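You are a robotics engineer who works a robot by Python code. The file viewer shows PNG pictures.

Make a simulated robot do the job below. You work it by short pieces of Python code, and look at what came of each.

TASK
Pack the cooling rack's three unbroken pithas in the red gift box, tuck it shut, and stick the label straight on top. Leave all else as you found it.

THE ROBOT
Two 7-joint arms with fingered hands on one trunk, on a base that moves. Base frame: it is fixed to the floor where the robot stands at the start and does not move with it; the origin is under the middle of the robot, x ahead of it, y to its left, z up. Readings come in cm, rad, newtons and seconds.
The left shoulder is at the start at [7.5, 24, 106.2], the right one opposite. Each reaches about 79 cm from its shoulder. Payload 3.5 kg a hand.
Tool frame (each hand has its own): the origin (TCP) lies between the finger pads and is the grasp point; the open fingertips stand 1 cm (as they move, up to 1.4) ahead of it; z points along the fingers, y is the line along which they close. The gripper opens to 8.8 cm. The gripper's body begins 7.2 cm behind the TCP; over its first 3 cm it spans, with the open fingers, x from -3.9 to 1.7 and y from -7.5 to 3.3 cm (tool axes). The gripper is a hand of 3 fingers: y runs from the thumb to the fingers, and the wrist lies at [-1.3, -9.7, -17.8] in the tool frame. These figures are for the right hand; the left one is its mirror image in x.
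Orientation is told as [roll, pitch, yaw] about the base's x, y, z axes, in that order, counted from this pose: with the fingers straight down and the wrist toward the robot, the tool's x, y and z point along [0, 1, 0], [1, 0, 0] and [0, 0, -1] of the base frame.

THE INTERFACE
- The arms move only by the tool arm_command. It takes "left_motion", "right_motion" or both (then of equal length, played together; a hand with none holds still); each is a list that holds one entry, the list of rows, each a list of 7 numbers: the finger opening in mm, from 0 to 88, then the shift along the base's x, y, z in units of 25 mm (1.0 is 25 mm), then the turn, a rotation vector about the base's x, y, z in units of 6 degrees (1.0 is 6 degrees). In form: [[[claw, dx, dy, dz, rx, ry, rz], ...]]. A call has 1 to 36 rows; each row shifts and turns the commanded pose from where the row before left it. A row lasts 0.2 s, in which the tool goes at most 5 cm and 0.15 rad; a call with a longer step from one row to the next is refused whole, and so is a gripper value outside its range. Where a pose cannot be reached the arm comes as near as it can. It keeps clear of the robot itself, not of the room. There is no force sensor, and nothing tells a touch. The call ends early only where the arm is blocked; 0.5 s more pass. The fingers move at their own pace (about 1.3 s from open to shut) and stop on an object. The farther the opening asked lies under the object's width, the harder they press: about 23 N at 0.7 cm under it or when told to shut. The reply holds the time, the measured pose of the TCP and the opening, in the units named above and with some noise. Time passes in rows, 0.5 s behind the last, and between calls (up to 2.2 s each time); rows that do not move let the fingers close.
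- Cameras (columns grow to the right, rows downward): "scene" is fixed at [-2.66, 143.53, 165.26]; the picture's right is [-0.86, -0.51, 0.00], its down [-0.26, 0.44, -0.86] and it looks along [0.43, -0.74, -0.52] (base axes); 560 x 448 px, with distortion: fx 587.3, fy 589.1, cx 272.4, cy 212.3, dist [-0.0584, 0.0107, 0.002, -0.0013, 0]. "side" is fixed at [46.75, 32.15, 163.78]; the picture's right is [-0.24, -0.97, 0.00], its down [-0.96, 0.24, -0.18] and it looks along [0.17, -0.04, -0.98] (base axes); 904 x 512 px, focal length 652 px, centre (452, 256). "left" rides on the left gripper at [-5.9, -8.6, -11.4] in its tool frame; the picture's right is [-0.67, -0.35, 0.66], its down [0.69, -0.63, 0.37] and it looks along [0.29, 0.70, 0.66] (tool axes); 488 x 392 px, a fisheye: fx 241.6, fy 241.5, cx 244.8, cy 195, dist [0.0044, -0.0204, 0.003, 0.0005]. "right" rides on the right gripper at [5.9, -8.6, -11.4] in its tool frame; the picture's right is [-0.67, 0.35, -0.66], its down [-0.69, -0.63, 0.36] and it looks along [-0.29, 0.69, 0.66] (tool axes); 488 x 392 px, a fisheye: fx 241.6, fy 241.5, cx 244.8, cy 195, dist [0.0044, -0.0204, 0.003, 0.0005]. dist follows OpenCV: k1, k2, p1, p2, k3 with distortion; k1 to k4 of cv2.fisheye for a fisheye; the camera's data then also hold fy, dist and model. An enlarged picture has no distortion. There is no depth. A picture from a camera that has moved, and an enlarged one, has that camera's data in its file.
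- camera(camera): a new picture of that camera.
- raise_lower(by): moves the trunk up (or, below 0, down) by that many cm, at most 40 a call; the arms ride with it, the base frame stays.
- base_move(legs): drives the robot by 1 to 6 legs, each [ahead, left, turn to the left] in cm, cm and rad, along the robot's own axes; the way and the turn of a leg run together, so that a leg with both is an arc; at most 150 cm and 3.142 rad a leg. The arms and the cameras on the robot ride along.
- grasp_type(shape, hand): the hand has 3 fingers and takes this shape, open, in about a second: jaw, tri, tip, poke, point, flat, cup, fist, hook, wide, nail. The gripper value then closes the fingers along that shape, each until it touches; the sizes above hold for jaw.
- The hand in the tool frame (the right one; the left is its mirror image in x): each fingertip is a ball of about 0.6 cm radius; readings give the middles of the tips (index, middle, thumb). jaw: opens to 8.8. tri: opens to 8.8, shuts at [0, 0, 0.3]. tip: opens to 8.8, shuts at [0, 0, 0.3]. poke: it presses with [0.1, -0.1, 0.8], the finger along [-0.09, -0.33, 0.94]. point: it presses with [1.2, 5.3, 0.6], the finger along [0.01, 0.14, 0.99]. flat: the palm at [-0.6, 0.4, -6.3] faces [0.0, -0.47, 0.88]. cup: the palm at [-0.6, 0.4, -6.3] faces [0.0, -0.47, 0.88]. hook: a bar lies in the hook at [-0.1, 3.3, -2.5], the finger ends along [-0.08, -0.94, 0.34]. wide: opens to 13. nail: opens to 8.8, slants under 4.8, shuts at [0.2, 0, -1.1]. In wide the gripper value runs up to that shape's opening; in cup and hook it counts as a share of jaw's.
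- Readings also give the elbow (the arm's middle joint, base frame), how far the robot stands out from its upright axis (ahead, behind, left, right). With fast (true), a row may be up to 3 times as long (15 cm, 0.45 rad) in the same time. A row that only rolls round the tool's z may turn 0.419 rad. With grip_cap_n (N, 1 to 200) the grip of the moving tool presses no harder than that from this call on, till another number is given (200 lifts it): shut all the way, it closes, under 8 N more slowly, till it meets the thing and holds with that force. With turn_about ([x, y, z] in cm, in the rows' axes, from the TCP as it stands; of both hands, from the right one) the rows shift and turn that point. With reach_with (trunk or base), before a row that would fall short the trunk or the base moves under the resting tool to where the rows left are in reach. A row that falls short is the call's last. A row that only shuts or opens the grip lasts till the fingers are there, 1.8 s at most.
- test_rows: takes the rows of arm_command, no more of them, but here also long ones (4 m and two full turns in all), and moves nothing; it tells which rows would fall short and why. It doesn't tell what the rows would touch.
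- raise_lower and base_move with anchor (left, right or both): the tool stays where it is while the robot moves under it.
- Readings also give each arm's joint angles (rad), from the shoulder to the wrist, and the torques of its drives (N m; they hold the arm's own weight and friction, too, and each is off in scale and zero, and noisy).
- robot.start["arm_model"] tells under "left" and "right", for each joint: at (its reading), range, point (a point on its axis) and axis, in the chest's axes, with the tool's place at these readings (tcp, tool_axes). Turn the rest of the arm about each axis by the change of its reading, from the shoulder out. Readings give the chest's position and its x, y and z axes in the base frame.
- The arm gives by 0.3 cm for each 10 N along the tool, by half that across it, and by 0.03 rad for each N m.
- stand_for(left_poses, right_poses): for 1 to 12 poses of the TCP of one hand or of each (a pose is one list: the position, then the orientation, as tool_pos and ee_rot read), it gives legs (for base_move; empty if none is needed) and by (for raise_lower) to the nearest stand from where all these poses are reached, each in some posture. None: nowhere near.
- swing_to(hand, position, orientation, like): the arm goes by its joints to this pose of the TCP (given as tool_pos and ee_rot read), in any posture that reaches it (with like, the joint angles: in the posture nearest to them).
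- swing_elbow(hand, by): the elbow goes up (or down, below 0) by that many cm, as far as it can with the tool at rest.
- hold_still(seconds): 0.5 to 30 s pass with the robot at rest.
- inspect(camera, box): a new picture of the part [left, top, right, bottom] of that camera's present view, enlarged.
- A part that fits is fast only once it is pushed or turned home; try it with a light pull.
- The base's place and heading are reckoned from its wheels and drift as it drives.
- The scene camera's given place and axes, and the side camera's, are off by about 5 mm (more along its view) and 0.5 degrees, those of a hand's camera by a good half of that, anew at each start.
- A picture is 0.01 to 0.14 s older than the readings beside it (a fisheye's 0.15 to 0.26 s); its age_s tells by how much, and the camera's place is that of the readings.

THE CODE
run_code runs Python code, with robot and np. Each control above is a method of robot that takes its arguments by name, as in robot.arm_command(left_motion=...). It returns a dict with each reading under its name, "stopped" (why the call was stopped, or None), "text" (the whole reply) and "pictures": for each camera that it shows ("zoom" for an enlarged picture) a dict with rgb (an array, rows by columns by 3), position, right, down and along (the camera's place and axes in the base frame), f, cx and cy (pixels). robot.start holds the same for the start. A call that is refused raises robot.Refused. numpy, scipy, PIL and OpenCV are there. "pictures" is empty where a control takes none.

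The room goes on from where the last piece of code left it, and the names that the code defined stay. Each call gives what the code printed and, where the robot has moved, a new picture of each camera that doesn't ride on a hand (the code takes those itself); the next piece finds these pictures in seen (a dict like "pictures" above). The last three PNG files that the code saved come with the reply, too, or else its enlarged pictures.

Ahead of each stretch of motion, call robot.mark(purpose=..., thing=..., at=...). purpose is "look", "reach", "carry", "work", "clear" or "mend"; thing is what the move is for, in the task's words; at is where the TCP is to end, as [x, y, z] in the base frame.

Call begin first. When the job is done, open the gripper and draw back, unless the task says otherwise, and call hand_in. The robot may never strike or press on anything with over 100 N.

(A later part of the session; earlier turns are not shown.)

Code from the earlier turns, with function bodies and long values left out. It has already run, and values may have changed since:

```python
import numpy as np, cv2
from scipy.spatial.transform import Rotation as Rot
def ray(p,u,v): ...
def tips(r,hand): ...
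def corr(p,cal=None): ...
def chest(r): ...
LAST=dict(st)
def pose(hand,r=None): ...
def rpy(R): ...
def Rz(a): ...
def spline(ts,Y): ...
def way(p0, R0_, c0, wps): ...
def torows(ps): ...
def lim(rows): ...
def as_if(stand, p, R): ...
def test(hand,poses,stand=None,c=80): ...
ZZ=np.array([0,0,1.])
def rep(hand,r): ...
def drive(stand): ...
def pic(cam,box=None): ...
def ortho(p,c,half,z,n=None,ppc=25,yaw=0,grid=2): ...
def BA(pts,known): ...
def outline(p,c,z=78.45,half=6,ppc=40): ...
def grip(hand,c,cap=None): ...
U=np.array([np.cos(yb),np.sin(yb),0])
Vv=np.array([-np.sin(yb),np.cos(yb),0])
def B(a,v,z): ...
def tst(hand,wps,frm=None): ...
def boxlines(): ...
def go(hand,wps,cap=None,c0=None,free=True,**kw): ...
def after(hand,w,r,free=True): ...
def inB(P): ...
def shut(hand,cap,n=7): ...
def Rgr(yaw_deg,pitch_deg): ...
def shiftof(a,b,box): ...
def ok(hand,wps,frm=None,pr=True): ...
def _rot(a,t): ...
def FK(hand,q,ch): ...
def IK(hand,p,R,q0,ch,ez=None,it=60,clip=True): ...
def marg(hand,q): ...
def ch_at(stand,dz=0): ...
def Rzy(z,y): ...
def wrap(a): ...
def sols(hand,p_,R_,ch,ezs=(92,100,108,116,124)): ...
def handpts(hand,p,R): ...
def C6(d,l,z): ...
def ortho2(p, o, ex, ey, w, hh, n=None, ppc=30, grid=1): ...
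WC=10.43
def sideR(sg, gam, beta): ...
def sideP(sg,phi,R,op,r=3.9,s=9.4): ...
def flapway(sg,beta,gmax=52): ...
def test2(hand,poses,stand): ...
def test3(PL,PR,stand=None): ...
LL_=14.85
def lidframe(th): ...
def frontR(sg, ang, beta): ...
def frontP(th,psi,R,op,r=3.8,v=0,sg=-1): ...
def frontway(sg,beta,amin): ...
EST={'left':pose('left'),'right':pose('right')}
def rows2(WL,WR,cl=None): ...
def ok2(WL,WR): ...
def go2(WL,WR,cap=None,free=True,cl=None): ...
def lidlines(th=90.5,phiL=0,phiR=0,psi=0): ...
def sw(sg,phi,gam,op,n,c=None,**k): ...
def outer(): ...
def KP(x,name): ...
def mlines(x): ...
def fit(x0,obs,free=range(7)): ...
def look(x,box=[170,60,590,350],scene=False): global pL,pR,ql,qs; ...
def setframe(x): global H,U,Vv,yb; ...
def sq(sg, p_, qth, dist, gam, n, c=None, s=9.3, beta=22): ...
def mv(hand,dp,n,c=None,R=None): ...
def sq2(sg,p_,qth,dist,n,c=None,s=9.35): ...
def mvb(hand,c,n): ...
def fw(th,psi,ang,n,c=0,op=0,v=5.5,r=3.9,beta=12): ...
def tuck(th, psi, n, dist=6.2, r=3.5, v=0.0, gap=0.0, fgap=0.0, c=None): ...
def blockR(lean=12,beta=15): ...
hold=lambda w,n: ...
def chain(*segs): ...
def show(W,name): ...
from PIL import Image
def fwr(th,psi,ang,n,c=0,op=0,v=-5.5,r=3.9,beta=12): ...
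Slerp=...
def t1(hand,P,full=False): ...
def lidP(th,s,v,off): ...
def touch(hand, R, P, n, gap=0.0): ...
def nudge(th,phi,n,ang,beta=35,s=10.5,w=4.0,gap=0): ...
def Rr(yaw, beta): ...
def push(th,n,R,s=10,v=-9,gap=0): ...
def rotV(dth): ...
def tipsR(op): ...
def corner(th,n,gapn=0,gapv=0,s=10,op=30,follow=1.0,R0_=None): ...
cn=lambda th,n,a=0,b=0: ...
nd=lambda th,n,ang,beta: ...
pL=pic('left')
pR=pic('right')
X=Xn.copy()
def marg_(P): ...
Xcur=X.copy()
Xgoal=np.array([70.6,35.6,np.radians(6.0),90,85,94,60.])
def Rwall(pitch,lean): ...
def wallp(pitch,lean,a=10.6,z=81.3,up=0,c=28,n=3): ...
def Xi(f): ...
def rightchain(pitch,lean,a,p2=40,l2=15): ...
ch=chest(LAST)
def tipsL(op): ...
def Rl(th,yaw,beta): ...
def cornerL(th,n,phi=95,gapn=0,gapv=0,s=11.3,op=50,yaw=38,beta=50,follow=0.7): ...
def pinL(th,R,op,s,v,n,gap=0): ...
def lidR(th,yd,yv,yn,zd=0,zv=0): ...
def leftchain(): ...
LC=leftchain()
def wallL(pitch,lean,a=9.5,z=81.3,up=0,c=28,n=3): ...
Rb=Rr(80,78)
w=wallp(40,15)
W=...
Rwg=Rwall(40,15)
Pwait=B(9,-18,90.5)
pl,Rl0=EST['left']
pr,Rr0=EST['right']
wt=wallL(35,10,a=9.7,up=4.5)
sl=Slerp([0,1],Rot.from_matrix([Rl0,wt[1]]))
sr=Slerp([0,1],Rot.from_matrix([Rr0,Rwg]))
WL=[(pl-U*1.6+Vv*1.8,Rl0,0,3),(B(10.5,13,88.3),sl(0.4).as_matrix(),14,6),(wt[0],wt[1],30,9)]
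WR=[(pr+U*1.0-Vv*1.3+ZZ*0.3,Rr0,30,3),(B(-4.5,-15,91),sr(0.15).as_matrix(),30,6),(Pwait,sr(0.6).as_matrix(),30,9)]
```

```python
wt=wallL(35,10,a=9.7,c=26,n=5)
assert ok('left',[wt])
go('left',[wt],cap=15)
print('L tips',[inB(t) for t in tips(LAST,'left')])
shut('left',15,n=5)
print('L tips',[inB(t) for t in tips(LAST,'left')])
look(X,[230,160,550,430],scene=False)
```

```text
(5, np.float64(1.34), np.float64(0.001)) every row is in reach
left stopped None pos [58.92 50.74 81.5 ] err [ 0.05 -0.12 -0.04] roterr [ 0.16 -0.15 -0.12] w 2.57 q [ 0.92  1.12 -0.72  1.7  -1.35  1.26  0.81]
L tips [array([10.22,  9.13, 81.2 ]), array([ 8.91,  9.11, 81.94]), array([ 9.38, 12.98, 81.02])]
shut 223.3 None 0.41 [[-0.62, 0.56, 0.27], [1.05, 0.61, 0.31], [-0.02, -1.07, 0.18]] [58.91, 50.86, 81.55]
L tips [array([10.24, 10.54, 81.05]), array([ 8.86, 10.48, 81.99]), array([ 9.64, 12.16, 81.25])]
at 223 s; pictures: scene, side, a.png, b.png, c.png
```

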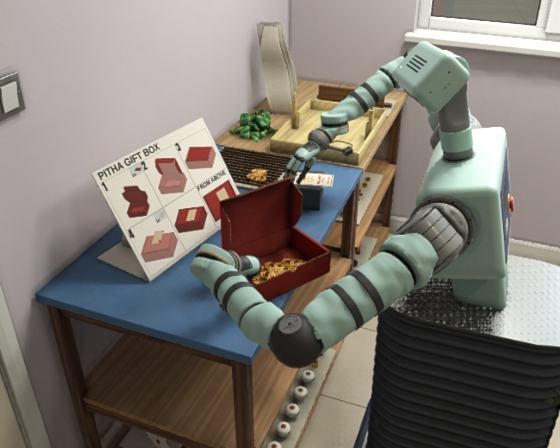

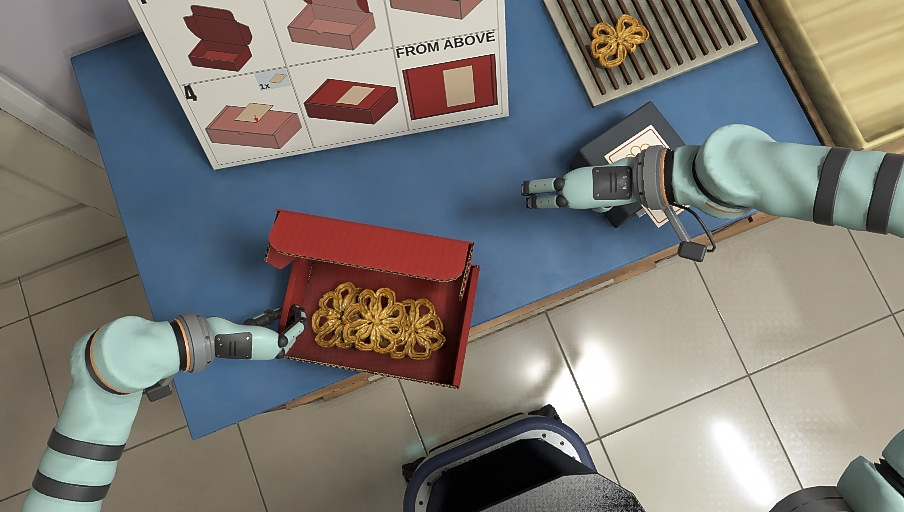

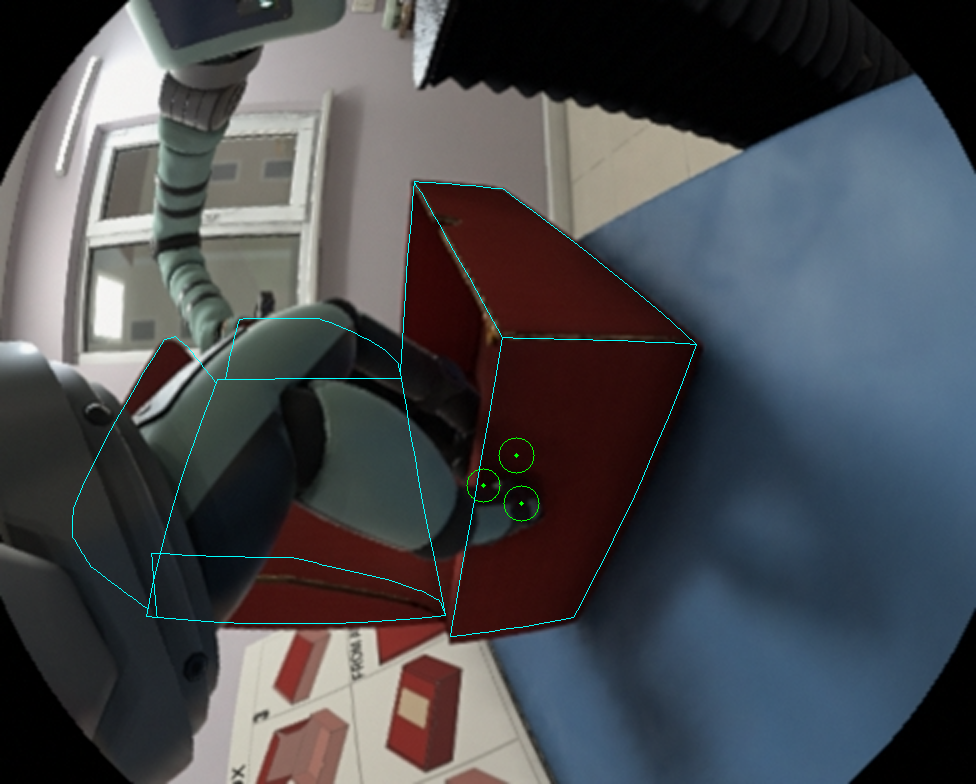

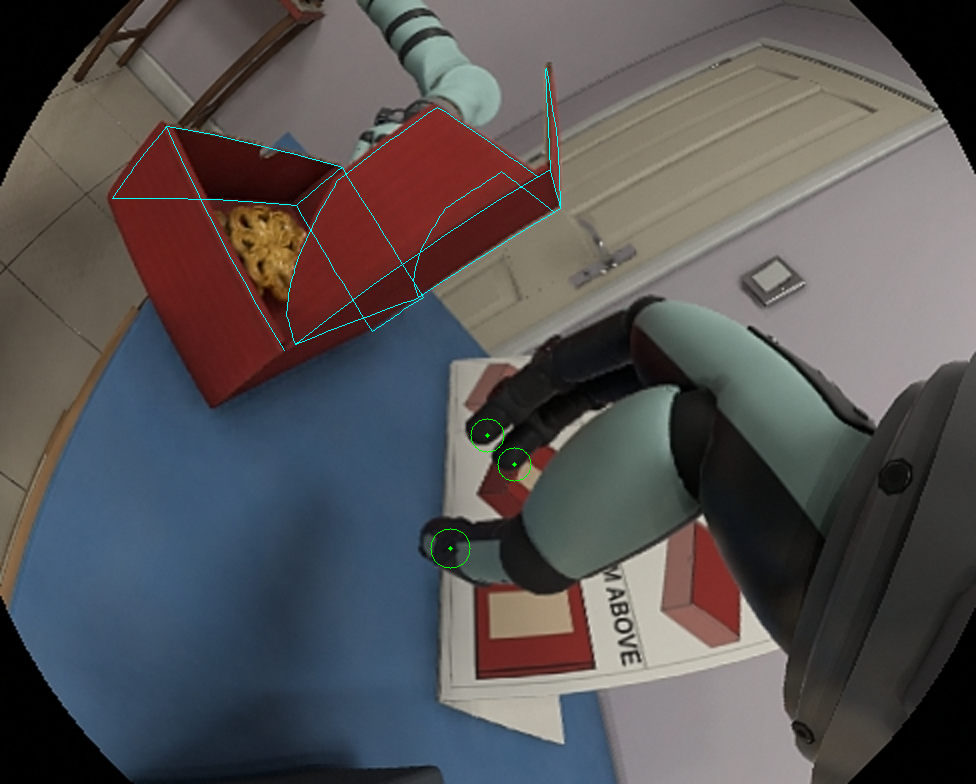

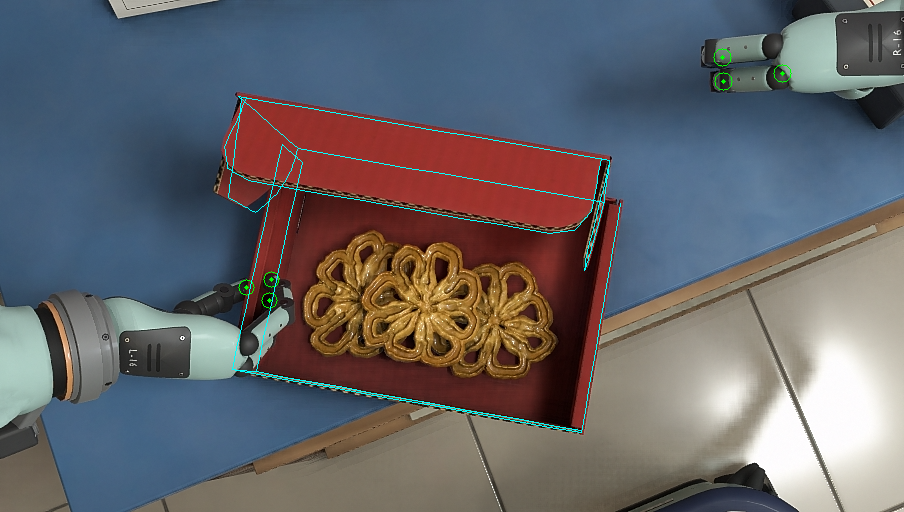

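```python
p0,R0_=EST['left']
def carry(f,n):
    x=Xi(f); dR=Rz(x[2]-Xcur[2])
    return (np.r_[x[:2],0]+dR@(p0-np.r_[Xcur[:2],0]),dR@R0_,0,n)
W=[carry(0.12,2),carry(0.5,4),carry(0.88,4),carry(1,2)]
assert ok('left',W)
robot.mark(purpose='mend',thing='slide the gift box back to its place',at=[float(x) for x in W[-1][0]])
go('left',W)
X=Xgoal.copy();X[4]=81;setframe(X)
print('L tips',[inB(t) for t in tips(LAST,'left')])
look(X,[240,90,560,360],scene=False)
```

```text
(12, np.float64(0.61), np.float64(0.053)) every row is in reach
left stopped None pos [59.73 45.74 81.46] err [ 0.07  0.14 -0.07] roterr [-0.32  0.19 -0.16] w 0.41 q [ 0.85  1.09 -0.74  2.06 -1.99  0.76  2.  ]
L tips [array([10.13, 10.65, 80.87]), array([ 8.84, 10.45, 81.71]), array([ 9.56, 12.24, 81.15])]
at 227 s; pictures: scene, side, a.png, b.png, c.png
```

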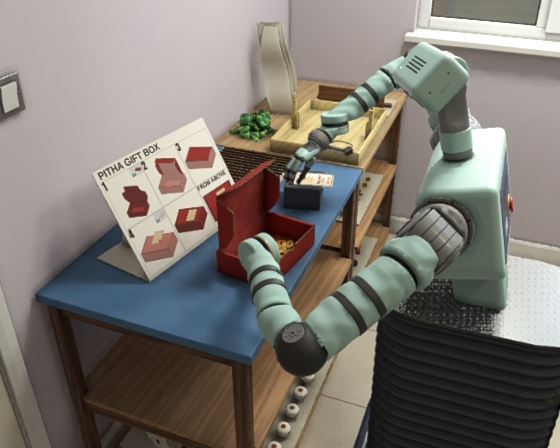

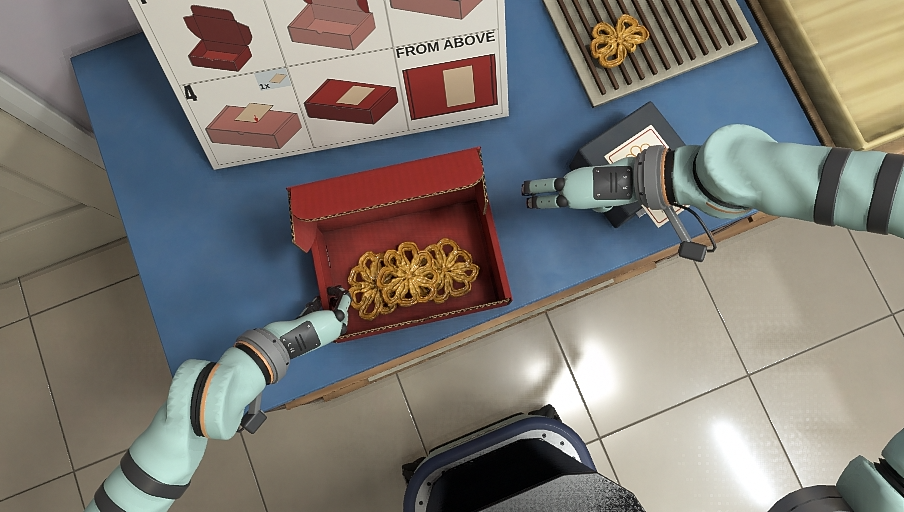

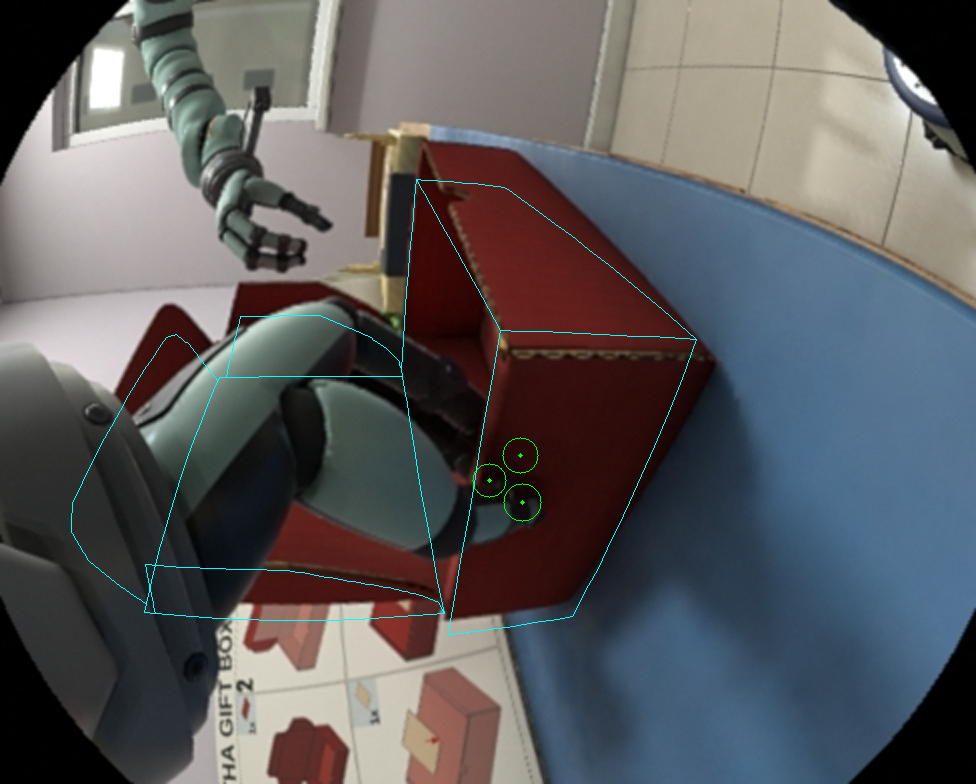

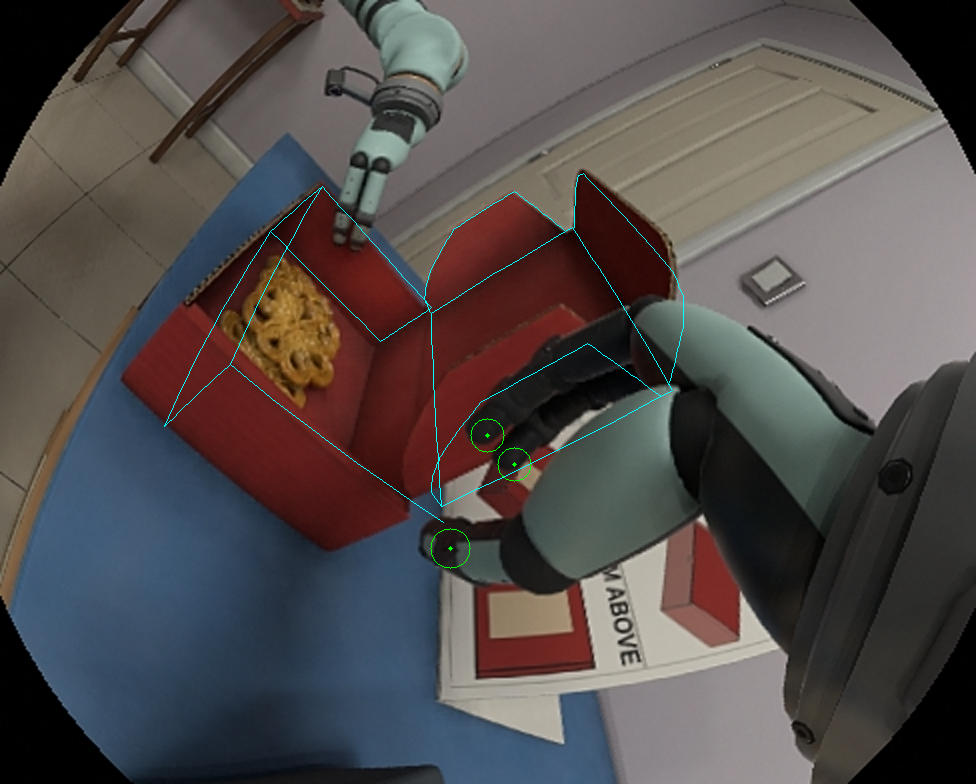

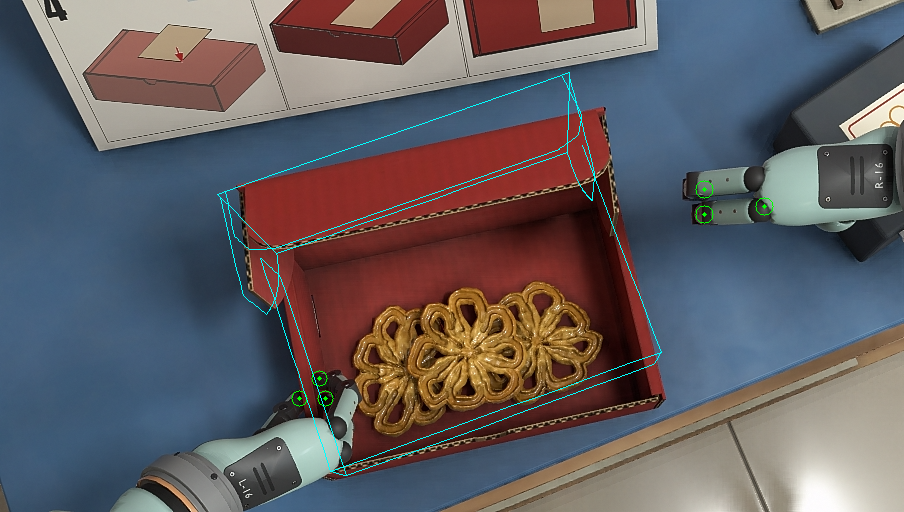

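```python
qa=pic('side',[280,130,530,350]); 
q1=pic('side',[285,205,365,275]); q2=pic('scene',[205,215,265,275]); q3=pic('left',[170,240,270,330])
Image.fromarray(q1['rgb']).save('a.png');Image.fromarray(q2['rgb']).resize((q2['rgb'].shape[1]*2,q2['rgb'].shape[0]*2),Image.LANCZOS).save('b.png');Image.fromarray(q3['rgb']).resize((q3['rgb'].shape[1]*2,q3['rgb'].shape[0]*2),Image.LANCZOS).save('c.png')
```

```text
at 227 s; pictures: a.png, b.png, c.png
```

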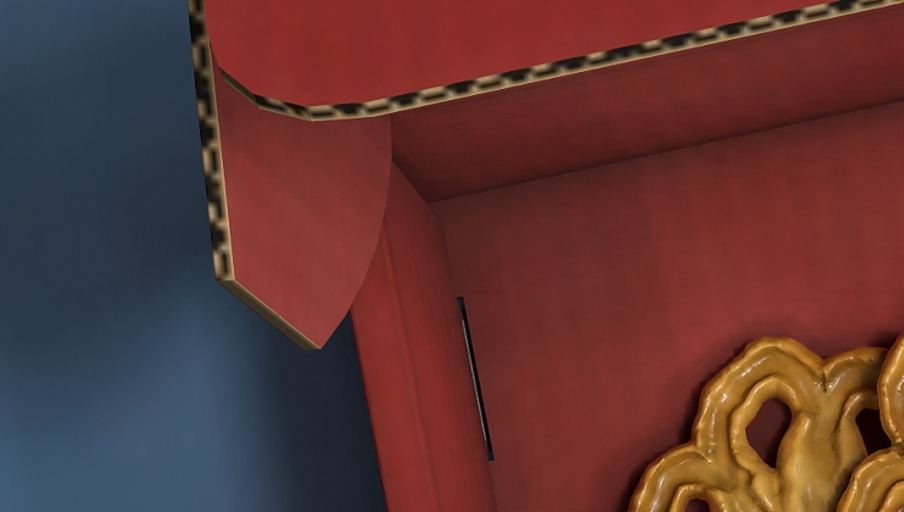

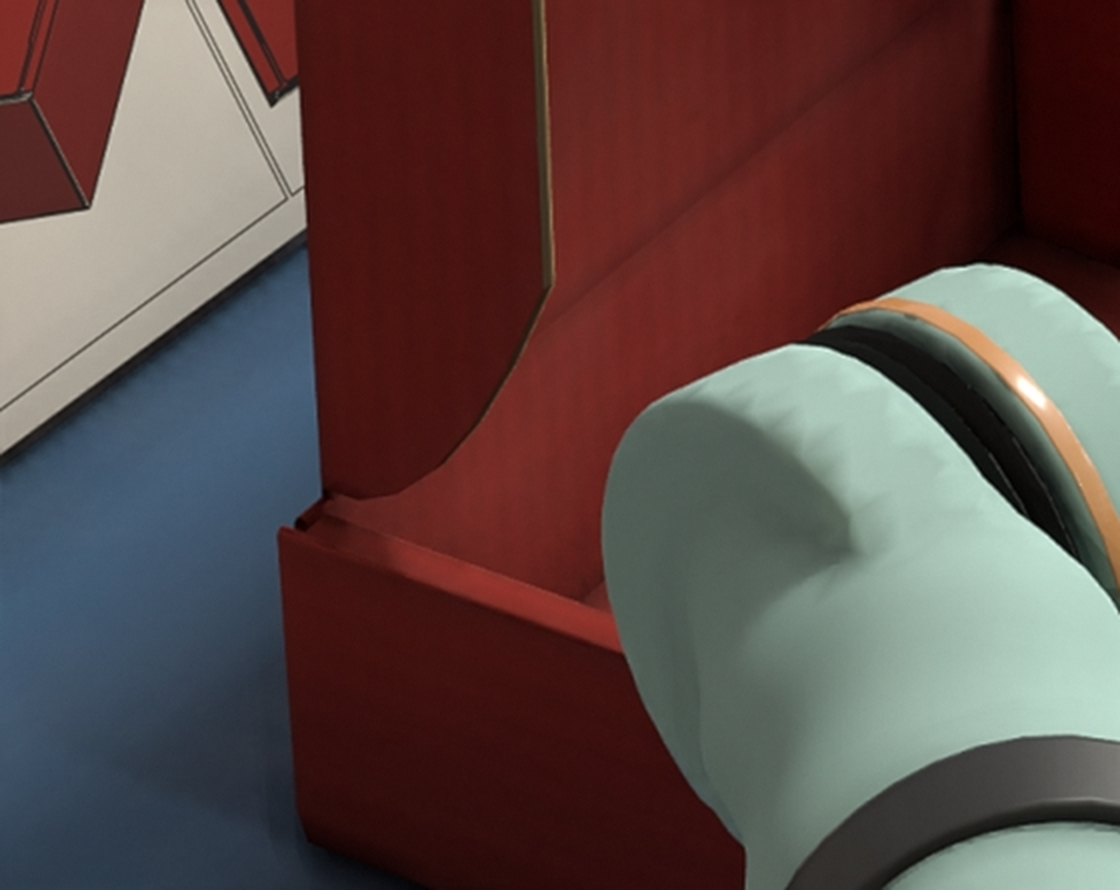

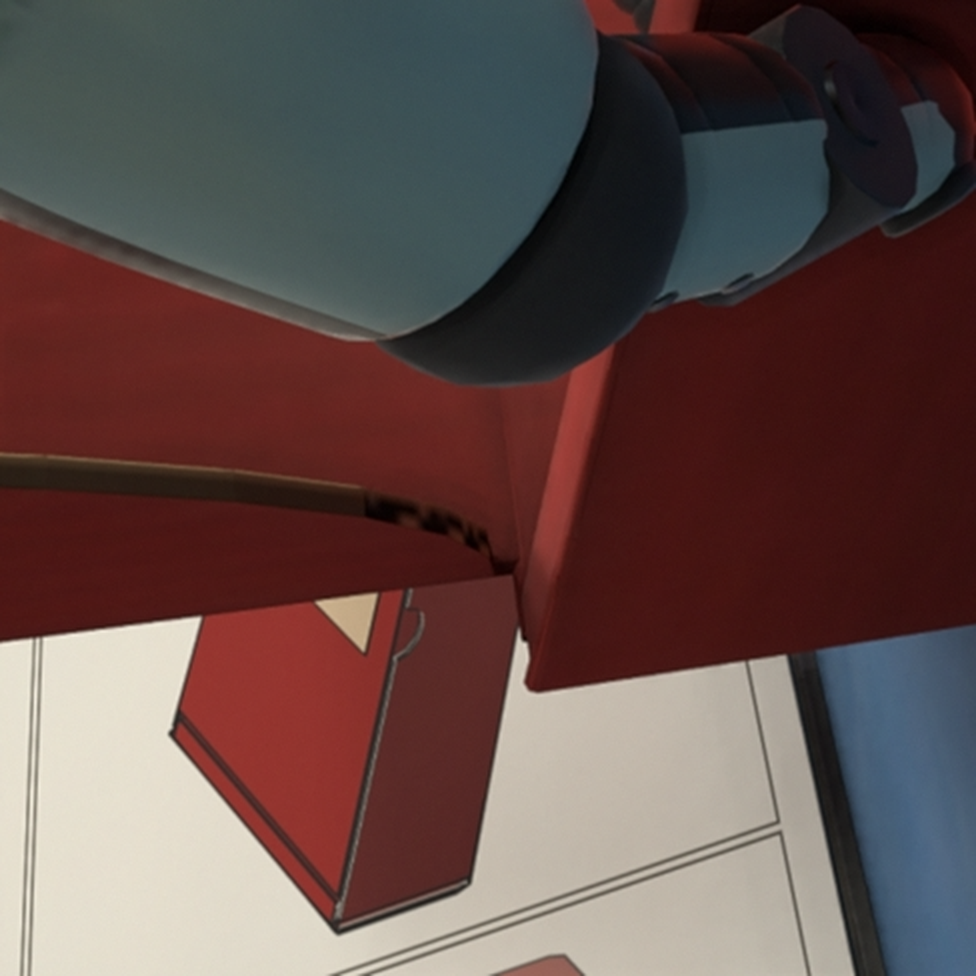

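```python
Image.fromarray(qa['rgb']).save('a.png')
obs=[((ql,665,401),('box',15.1,-11.55,0)),((ql,329,479),('box',15.1,11.55,0)),((ql,240,186),('lid',14.85,10.6)),((ql,606,108),('lid',14.85,-10.6)),
 ((q2,279/2,530/2),('box',-0.25,11.55,0)),((q3,533/2,690/2),('box',-0.25,11.55,0)),((pL,422/2,141/2),('box',15.1,-11.55,0)),((pL,509/2,359/2),('box',15.1,11.55,0)),
 ((pR,409/2,519/2),('box',-0.25,11.55*-1,0)),((pR,188/2,304/2),('box',15.1,-11.55,0)),
 ((q1,224,278),('flap',1,5.37,12.5)),((ql,614,208),('flap',-1,5.37,12.5)),((ql,440,210),('front',5.65,0))]
Xn=fit(X,obs); X=Xn.copy(); setframe(X)
def onplane(p,u,v,P0,n):
    pc=corr(p); d=ray(pc,u,v); o=np.array(pc['position']); 
    if isinstance(d,tuple): o,d=d
    return o+d*((P0-o)@n)/(d@n)
d,nn=lidframe(X[3]); f=np.radians(X[4]); wd=Vv*np.cos(f)-nn*np.sin(f); fn=Vv*np.sin(f)+nn*np.cos(f)
P0=lidP(X[3],0,WC,0)+fn*0.13
for u,v in [(325,492),(362,500),(400,493),(440,465),(482,420),(520,358),(545,285)]:
    Q=onplane(q2,u/2,v/2,P0,fn)-P0; print(round(Q@d,2),round(Q@wd,2), round(np.degrees(np.arctan2(Q@wd,Q@d)),1))
for u,v in [(357,315),(390,300),(385,512),(445,512)]:
    print(inB(onplane(q1,u,v,B(0,0,82.5),ZZ)))
print([inB(onplane(q1,u,v,B(0,0,76.8),ZZ)) for u,v in [(435,202),(495,512)]])
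```

```text
fit hinge [69.18 34.31] yaw -1.4 lid,L,R,front [90.9 81.2 95.5 56.7] res [0.24 0.63 0.27 0.05 0.23 0.56 0.18 0.32 0.14 0.16 0.08 0.15 0.37]
0.05 -0.08 -57.2
0.26 0.81 72.4
0.79 1.74 65.7
1.76 2.74 57.3
3.08 3.8 51.0
4.69 4.78 45.6
6.36 5.45 40.6
[ 3.19 11.69 82.5 ]
[ 3.05 11.08 82.5 ]
[ 6.7  11.84 82.5 ]
[ 6.93 10.83 82.5 ]
[array([ 0.05, 10.89, 76.8 ]), array([ 6.05, 10.87, 76.8 ])]
at 227 s; pictures: a.png
```

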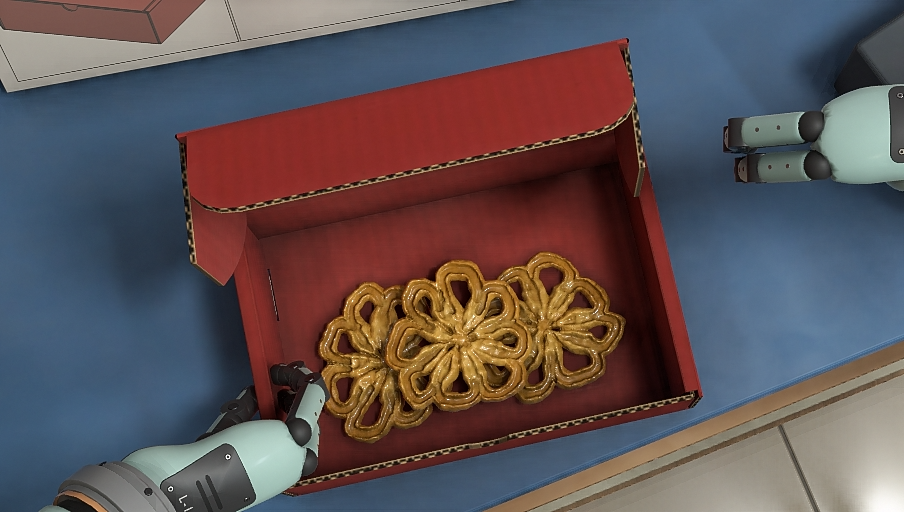

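```python
TIPR=np.array([[0.45,0.45,0.3],[-0.95,0.5,0.33],[0,-0.7,0.3]])
def pushR(th,n,yaw=52,beta=45,fol=0.6,s=12,v=0,gap=0):
    R=rotV((90-th)*fol)@Rr(yaw,beta)
    return (touch('right',R,lidP(th,s,v,0.13),lidframe(th)[1],gap),R,0,n)
Xs=X.copy()
Xp=X.copy(); piv=EST['left'][0][:2]; dy=np.radians(6); Xp[:2]=piv+Rz(dy)[:2,:2]@(X[:2]-piv); Xp[2]+=dy; print(Xp)
setframe(Xp)
pr,Rr0=EST['right']
for yaw,beta,fol in [(52,45,0.6),(45,40,0.6),(55,55,0.4),(45,50,0.5),(52,45,0.3)]:
    f=lambda th,n,gap=0: pushR(th,n,yaw,beta,fol,gap=gap)
    sr=Slerp([0,1],Rot.from_matrix([Rr0,f(91,1)[1]]))
    Rb=Rr(75,75)
    W=[(B(-2,-16,93),sr(0.5).as_matrix()),(B(-4,-9,94.5),sr(0.95).as_matrix()),f(91,1,2),f(91,1),f(73,1),f(55,1),f(55,1,2),(B(-2,0,89),Rb),(touch('right',Rb,B(-0.25,1.5,81),U),Rb)]
    print(yaw,beta,fol,t1('right',W))
w=wallL(35,10,a=9.7,up=4.5)
for v in (5.5,):
    W=[w,(B(19,14,92),Slerp([0,1],Rot.from_matrix([w[1],tuck(55,60,1)[1]]))(0.3).as_matrix()),(B(15,11,101),Slerp([0,1],Rot.from_matrix([w[1],tuck(55,60,1)[1]]))(0.75).as_matrix()),tuck(55,58,1,v=v,gap=2,fgap=2),tuck(55,60,1,v=v),tuck(45,66,1,v=v),tuck(37,78,3,v=v),tuck(30,100,3,v=v),tuck(25,108,2,v=v),tuck(17,104,2,v=v)]
    show(W[:5],'L');print(t1('left',W,True))
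setframe(Xs)
```

```text
[70.31 35.36  0.08 90.93 81.22 95.53 56.68]
52 45 0.6 every row is in reach
45 40 0.6 every row is in reach
55 55 0.4 every row is in reach
45 50 0.5 every row is in reach
52 45 0.3 every row is in reach
L
   [12.41 11.9  85.17] z [ 0.58 -0.13 -0.81] y [-0.02 -0.99  0.14] (28, 3)
   [19. 14. 92.] z [ 0.35  0.08 -0.93] y [ 0.49 -0.87  0.11] ()
   [ 15.  11. 101.] z [-0.14  0.11 -0.99] y [ 0.94 -0.31 -0.16] ()
   [ 8.86  5.5  96.96] z [-0.2  -0.02 -0.98] y [ 0.98  0.08 -0.2 ] (50.0, 1)
   [ 8.88  5.5  94.3 ] z [-0.37 -0.03 -0.93] y [ 0.93  0.07 -0.37] (50.0, 1)
left hand would fall short: row 4, 5, 6, 7, 8, 9, 10 (row 4: joint 5, 7 at its end (1 is at the shoulder); short by 8.7 cm and 0.401 rad; another posture of the arm reaches the last pose; with reach_with the robot looks for a place from which the rows are in reach)
at 227 s; pictures: scene, side
```

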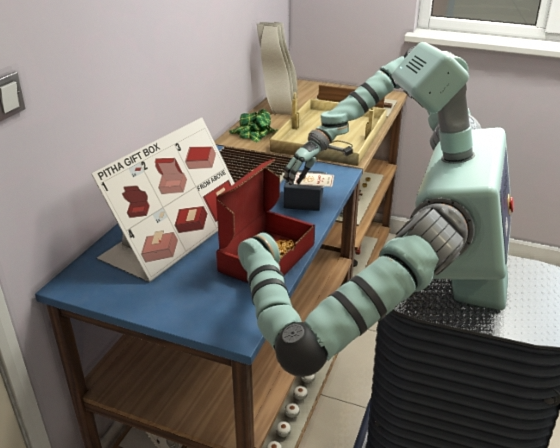

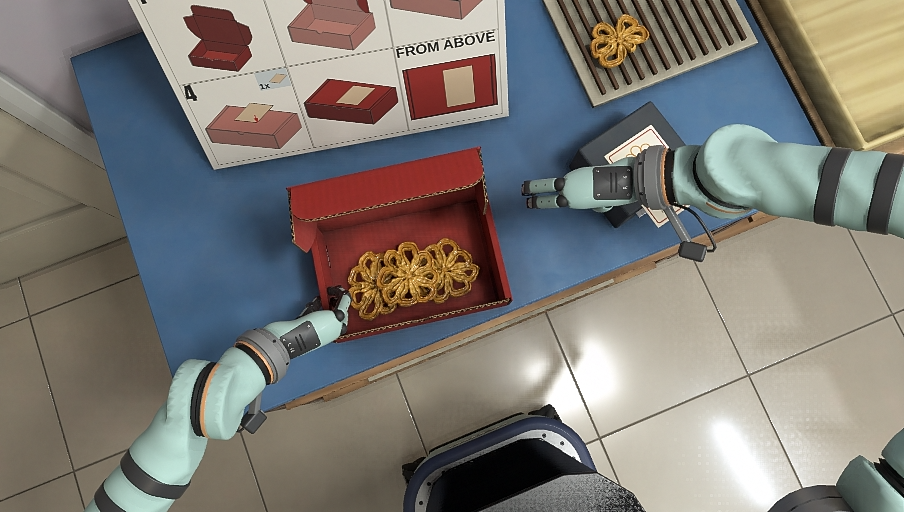

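```python
setframe(Xp)
v=5.5
TK=[tuck(55,58,1,v=v,gap=2,fgap=2),tuck(55,60,1,v=v),tuck(45,66,1,v=v),tuck(37,78,3,v=v),tuck(30,100,3,v=v),tuck(25,108,2,v=v),tuck(17,104,2,v=v)]
w=wallL(35,10,a=9.7,up=4.5)
for ang,beta in [(45,28),(55,25),(65,25),(55,10),(45,40),(60,40)]:
    Rm=frontR(1,ang,beta)
    W=[w,(B(17,16,90),Slerp([0,1],Rot.from_matrix([w[1],Rm]))(0.5).as_matrix()),(B(15,16,96),Rm),(B(11,11,100),frontR(1,85,12))]+TK
    print(ang,beta,t1('left',W)[:150], round(np.degrees(Rot.from_matrix(w[1].T@Rm).magnitude())),round(np.degrees(Rot.from_matrix(TK[0][1].T@Rm).magnitude())),round(np.degrees(Rot.from_matrix(TK[0][1].T@w[1]).magnitude())))
setframe(Xs)
```

```text
45 28 left hand would fall short: row 3, 4, 5, 6, 7, 8, 9, 10, 11 (row 3: joint 4, 7 at its end (1 is at the shoulder); short by 2.8 cm and 0.349 rad; anoth 89 63 103
55 25 left hand would fall short: row 3, 4, 5, 6, 7, 8, 9, 10, 11 (row 3: joint 4, 7 at its end (1 is at the shoulder); short by 4.0 cm and 0.506 rad; anoth 91 53 103
65 25 left hand would fall short: row 3, 4, 5, 6, 7, 8, 9, 10, 11 (row 3: joint 4, 7 at its end (1 is at the shoulder); short by 3.1 cm and 0.419 rad; anoth 94 44 103
55 10 left hand would fall short: row 2, 3, 4, 5, 6, 7, 8, 9, 10, 11 (row 2: joint 4 at its end (1 is at the shoulder); short by 0.6 cm and 0.052 rad; anoth 90 48 103
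45 40 left hand would fall short: row 4, 5, 6, 7, 8, 9, 10, 11 (row 4: joint 4, 7 at its end (1 is at the shoulder); short by 6.7 cm and 0.75 rad; another p 90 68 103
60 40 left hand would fall short: row 4, 5, 6, 7, 8, 9, 10, 11 (row 4: joint 4, 5, 7 at its end (1 is at the shoulder); short by 7.3 cm and 0.628 rad; anoth 96 57 103
at 227 s; pictures: scene, side
```

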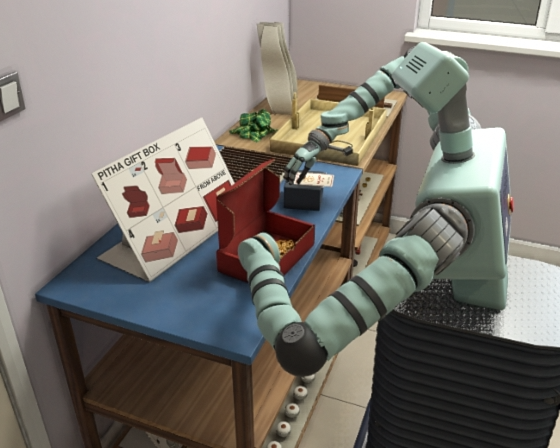

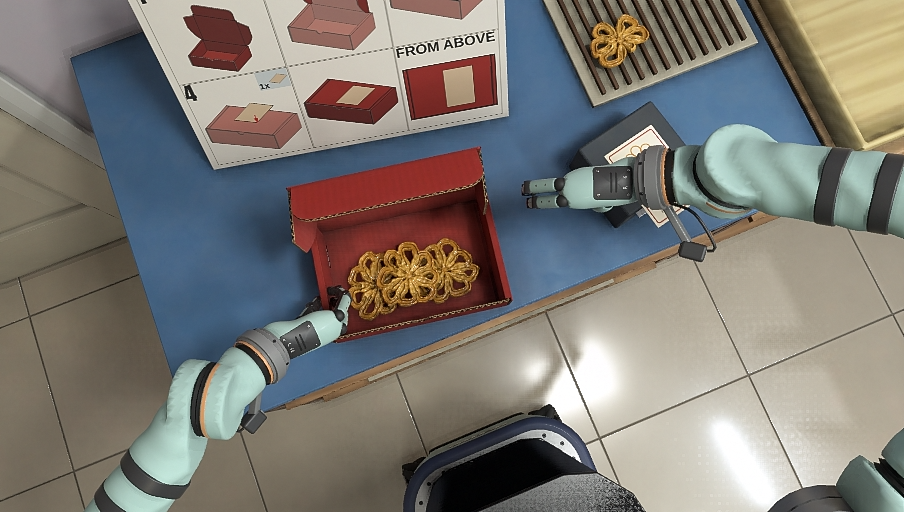

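```python
setframe(Xp); ch=chest(LAST)
q0=np.array(LAST['left_joint angles']); print(q0,LAST['left_elbow'])
def elb(hand,q):
    out=FK(hand,q,ch); return out
o=FK('left',q0,ch); print([np.shape(x) for x in o])
for nm,w_ in [('up',w),('TK0',TK[0]),('TK1',TK[1]),('TK3',TK[3]),('TKend',TK[-1])]:
    print(nm); sols('left',w_[0],w_[1],ch,ezs=(92,100,108,116,122))
setframe(Xs)
```

```text
[ 0.85  1.09 -0.74  2.06 -1.99  0.76  2.  ] [29.17, 77.81, 94.8]
[(3,), (3, 3), (7, 3), (7, 3)]
up
   ez92 q1-4 [ 0.7   1.02 -0.45  2.16] A [-2.06  1.04  1.89] m0.35 | B [ 1.63 -1.04 -0.69] m0.35
   ez100 q1-4 [ 0.94  1.27 -0.81  2.18] A [-1.88  0.67  2.08] m0.34 | B [ 1.61 -0.67 -0.72] m0.34
   ez108 q1-4 [ 1.39  1.4  -1.39  2.19] A [-1.76  0.33  2.26] m0.32 | B [ 1.55 -0.32 -0.72] m0.32
   ez116 q1-4 [ 1.98  1.34 -2.11  2.19] A [ 1.93  0.06 -1.18] m0.33 | B [-1.15 -0.06  1.97] m0.33
   ez122 q1-4 [-0.74  2.72  0.53  2.06] A [ 1.4   0.48 -0.59] m-0.15 | B [-1.5  -0.48  2.79] m-0.15
TK0
   ez100 q1-4 [ 1.44  0.56 -0.59  1.84] A [ 2.14 -2.77  2.3 ] m0.09 | B [ 2.14 -2.77  2.3 ] m0.09
   ez108 q1-4 [ 1.66  0.8  -0.94  1.85] A [-2.68  2.16 -2.64] m0.18 | B [ 1.97 -2.16  2.01] m0.67
   ez116 q1-4 [ 1.96  0.92 -1.34  1.86] A [-2.25  1.73 -2.34] m0.61 | B [ 1.95 -1.73  1.86] m0.66
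   ez122 q1-4 [ 2.23  0.94 -1.68  1.86] A [-1.98  1.42 -2.2 ] m0.66 | B [ 1.98 -1.42  1.75] m0.66
TK1
   ez100 q1-4 [ 1.45  0.56 -0.64  1.7 ] A [3.05 2.69 3.07] m-0.19 | B [ 2.2  -2.69  2.21] m0.17
   ez108 q1-4 [ 1.68  0.78 -1.02  1.71] A [-2.5   2.1  -2.67] m0.33 | B [ 2.07 -2.1   1.91] m0.76
   ez116 q1-4 [ 1.98  0.88 -1.44  1.72] A [-2.05  1.67 -2.42] m0.58 | B [ 2.1  -1.67  1.73] m0.77
   ez122 q1-4 [ 2.24  0.86 -1.8   1.72] A [-1.73  1.35 -2.33] m0.67 | B [ 2.17 -1.35  1.57] m0.69
TK3
   ez92 q1-4 [ 1.16  0.54 -0.66  2.17] A [ 2.58  2.61 -3.1 ] m-0.10 | B [ 1.59 -2.61  2.19] m0.25
   ez100 q1-4 [ 1.39  0.76 -0.93  2.18] A [ 3.09  2.23 -2.54] m-0.23 | B [ 1.55 -2.23  2.19] m0.33
   ez108 q1-4 [ 1.66  0.9  -1.24  2.19] A [-2.86  1.91 -2.16] m-0.00 | B [ 1.5  -1.91  2.21] m0.32
   ez116 q1-4 [ 1.98  0.94 -1.6   2.2 ] A [-2.63  1.58 -1.83] m0.24 | B [ 1.45 -1.58  2.24] m0.32
   ez122 q1-4 [ 2.25  0.9  -1.9   2.19] A [-2.48  1.32 -1.6 ] m0.32 | B [ 1.4  -1.32  2.28] m0.32
TKend
   ez92 q1-4 [ 1.11  0.72 -1.12  2.34] A [ 2.36  2.17 -2.48] m0.18 | B [ 0.73 -2.17  2.18] m0.18
   ez100 q1-4 [ 1.42  0.81 -1.42  2.34] A [ 2.52  2.15 -2.14] m0.17 | B [ 0.86 -2.14  2.49] m0.17
   ez108 q1-4 [ 1.74  0.8  -1.74  2.34] A [ 2.7   2.05 -1.78] m0.16 | B [ 0.94 -2.06  2.74] m0.17
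   ez116 q1-4 [ 2.07  0.69 -2.07  2.33] A [ 2.91  1.89 -1.36] m-0.05 | B [ 0.98 -1.9   3.  ] m0.01
   ez122 q1-4 [ 2.35  0.49 -2.33  2.32] A [ 3.09  1.69 -0.94] m-0.23 | B [ 0.98 -1.69 -3.06] m-0.05
at 227 s; pictures: none, as the robot has not moved
```

```python
setframe(Xp)
res=[]
for (a1,v1,z1) in [(10,17,93),(6,16,94),(13,18,92)]:
  for yaw,beta in [(38,50),(20,45),(25,30),(45,35),(10,55),(10,35)]:
    Rm=Rl(90,yaw,beta)
    W=[w,(B((a1+14)/2,16,89),Slerp([0,1],Rot.from_matrix([w[1],Rm]))(0.45).as_matrix()),(B(a1,v1,z1),Rm),(B((a1+9)/2,11,98.5),Slerp([0,1],Rot.from_matrix([Rm,TK[0][1]]))(0.55).as_matrix())]+TK
    t=t1('left',W)
    print((a1,v1,z1),yaw,beta,t[:110].replace('left hand would fall short','X'), round(np.degrees(Rot.from_matrix(w[1].T@Rm).magnitude())+np.degrees(Rot.from_matrix(TK[0][1].T@Rm).magnitude())))
setframe(Xs)
```

```text
(10, 17, 93) 38 50 X: row 5, 6, 7, 8, 9, 10, 11 (row 5: joint 5, 7 at its end (1 is at the shoulder); sh 142
(10, 17, 93) 20 45 X: row 4, 5, 6, 7, 8, 9, 10, 11 (row 4: joint 5, 7 at its end (1 is at the shoulder); 150
(10, 17, 93) 25 30 X: row 4, 5, 6, 7, 8, 9, 10, 11 (row 4: joint 3, 7 at its end (1 is at the shoulder); 173
(10, 17, 93) 45 35 X: row 5, 6, 7, 8, 9, 10, 11 (row 5: joint 3, 7 at its end (1 is at the shoulder); sh 165
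(10, 17, 93) 10 55 X: row 4, 5, 6, 7, 8, 9, 10, 11 (row 4: joint 5, 7 at its end (1 is at the shoulder); 140
(10, 17, 93) 10 35 X: row 4, 5, 6, 7, 8, 9, 10, 11 (row 4: joint 3, 7 at its end (1 is at the shoulder); 169
(6, 16, 94) 38 50 X: row 5, 6, 7, 8, 9, 10, 11 (row 5: joint 5, 7 at its end (1 is at the shoulder); sh 142
(6, 16, 94) 20 45 X: row 4, 5, 6, 7, 8, 9, 10, 11 (row 4: joint 5, 7 at its end (1 is at the shoulder); 150
(6, 16, 94) 25 30 X: row 4, 5, 6, 7, 8, 9, 10, 11 (row 4: joint 3, 7 at its end (1 is at the shoulder); 173
(6, 16, 94) 45 35 X: row 5, 6, 7, 8, 9, 10, 11 (row 5: joint 5, 7 at its end (1 is at the shoulder); sh 165
(6, 16, 94) 10 55 X: row 4, 5, 6, 7, 8, 9, 10, 11 (row 4: joint 5, 7 at its end (1 is at the shoulder); 140
(6, 16, 94) 10 35 X: row 4, 5, 6, 7, 8, 9, 10, 11 (row 4: joint 3, 7 at its end (1 is at the shoulder); 169
(13, 18, 92) 38 50 X: row 5, 6, 7, 8, 9, 10, 11 (row 5: joint 5, 7 at its end (1 is at the shoulder); sh 142
(13, 18, 92) 20 45 X: row 4, 5, 6, 7, 8, 9, 10, 11 (row 4: joint 5, 7 at its end (1 is at the shoulder); 150
(13, 18, 92) 25 30 X: row 4, 5, 6, 7, 8, 9, 10, 11 (row 4: joint 3, 7 at its end (1 is at the shoulder); 173
(13, 18, 92) 45 35 X: row 5, 6, 7, 8, 9, 10, 11 (row 5: joint 5, 7 at its end (1 is at the shoulder); sh 165
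(13, 18, 92) 10 55 X: row 4, 5, 6, 7, 8, 9, 10, 11 (row 4: joint 5, 7 at its end (1 is at the shoulder); 140
(13, 18, 92) 10 35 X: row 4, 5, 6, 7, 8, 9, 10, 11 (row 4: joint 3, 7 at its end (1 is at the shoulder); 169
at 227 s; pictures: scene, side
```

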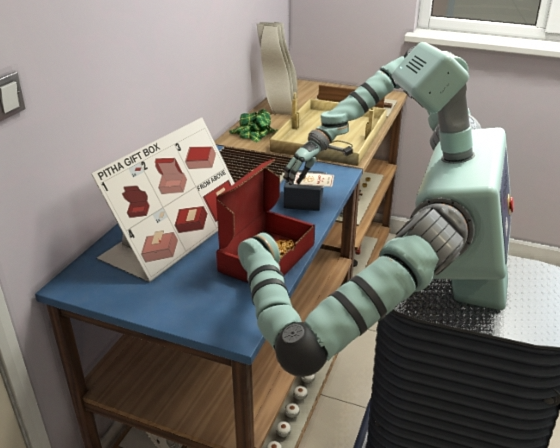

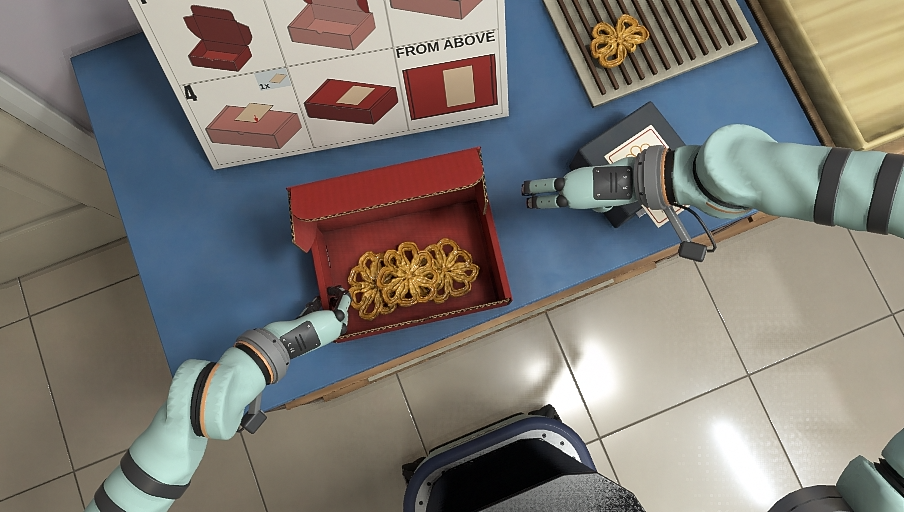

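```python
def flapP(th,psi,r,v,off):
    d,n=lidframe(th-psi); return lidP(th,LL_,v,0)+d*r+n*off
def Rt(pitch,yaw,lean):
    # fingers down, y toward +U; pitch>0: fingers point away from robot; yaw: y toward V; lean: fingers point to the left
    R=Rzy(-ZZ,U)
    R=Rot.from_rotvec(U*np.radians(lean)).as_matrix()@R
    R=Rot.from_rotvec(-Vv*np.radians(pitch)).as_matrix()@Rz(np.radians(yaw))@R
    return R
def thumbR(th,psi,n,pitch=None,yaw=0,lean=0,op=60,r=3.3,v=-2,gap=0,fgap=0):
    Tt=flapP(th,psi,r,v,0.73+gap); d,nn=lidframe(th); T_=tipsR(op)
    def fg(p):
        R=Rt(p,yaw,lean); F=(T_[:2]-T_[2])@R.T+Tt-lidP(th,0,0,0); return min(F@nn)-0.73
    from scipy.optimize import brentq
    if pitch is None: pitch=brentq(lambda p:fg(p)-fgap,-70,70)
    R=Rt(pitch,yaw,lean); thumbR.i=(round(pitch,1),round(fg(pitch),2))
    return (Tt-R@T_[2],R,op,n)
setframe(Xp)
print(np.array([U,Vv,ZZ])@Rt(20,0,0)[:,2],np.array([U,Vv,ZZ])@Rt(0,0,20)[:,2])
pr,Rr0=EST['right']
for op,yaw,lean in [(60,0,0),(80,0,0),(60,0,20),(80,0,20),(60,25,10),(80,25,10),(70,25,25),(70,15,15),(70,40,15)]:
    f=lambda th,psi,pitch=None,gap=0: thumbR(th,psi,1,pitch,yaw,lean,op,gap=gap)
    W0=f(91,58,0,2.5)
    sr=Slerp([0,1],Rot.from_matrix([Rr0,W0[1]]))
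    W=[(B(3,-16,98),sr(0.4).as_matrix()),(B(0,-9,104),sr(0.8).as_matrix()),W0,f(91,60,0),f(73,60,-3),f(55,62,-5)]
    inf=[]
    for th,psi in [(38,75),(30,100),(25,108),(17,104)]:
        W.append(f(th,psi)); inf.append(thumbR.i[0])
    print(op,yaw,lean,inf,t1('right',W)[:140])
setframe(Xs)
```

```text
[ 0.34 -0.   -0.94] [ 0.    0.34 -0.94]
60 0 0 [-6.3, 5.3, 10.1, 18.3] every row is in reach
80 0 0 [-13.8, -3.1, 1.8, 9.9] every row is in reach
60 0 20 [-3.9, 7.6, 12.5, 20.6] right hand would fall short: row 2, 3, 4, 5, 9, 10 (row 2: joint 3, 5 at its end (1 is at the shoulder); short by 7.2 cm and 0.419 rad; anot
80 0 20 [-11.8, -1.2, 3.7, 11.8] right hand would fall short: row 2, 3, 4, 5, 10 (row 2: joint 3, 5 at its end (1 is at the shoulder); short by 7.2 cm and 0.419 rad; another
60 25 10 [-2.2, 10.2, 15.1, 23.2] right hand would fall short: row 2, 3, 4, 5, 6, 7, 9, 10 (row 2: joint 3, 5 at its end (1 is at the shoulder); short by 8.2 cm and 0.332 rad
80 25 10 [-10.9, 0.1, 5.0, 13.1] right hand would fall short: row 2, 3, 4, 5, 6, 7 (row 2: joint 3, 5 at its end (1 is at the shoulder); short by 8.2 cm and 0.332 rad; anoth
70 25 25 [-6.2, 5.0, 9.9, 18.0] right hand would fall short: row 10 (row 10: joint 5 at its end (1 is at the shoulder); short by 0.9 cm and 0.07 rad; another posture of the
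70 15 15 [-8.7, 2.3, 7.2, 15.3] right hand would fall short: row 2, 3, 4, 5, 6, 7, 10 (row 2: joint 3, 5 at its end (1 is at the shoulder); short by 7.5 cm and 0.349 rad; a
70 40 15 [-0.2, 12.6, 17.4, 25.6] right hand would fall short: row 10 (row 10: joint 5 at its end (1 is at the shoulder); short by 1.4 cm and 0.105 rad; another posture of th
at 227 s; pictures: scene, side
```

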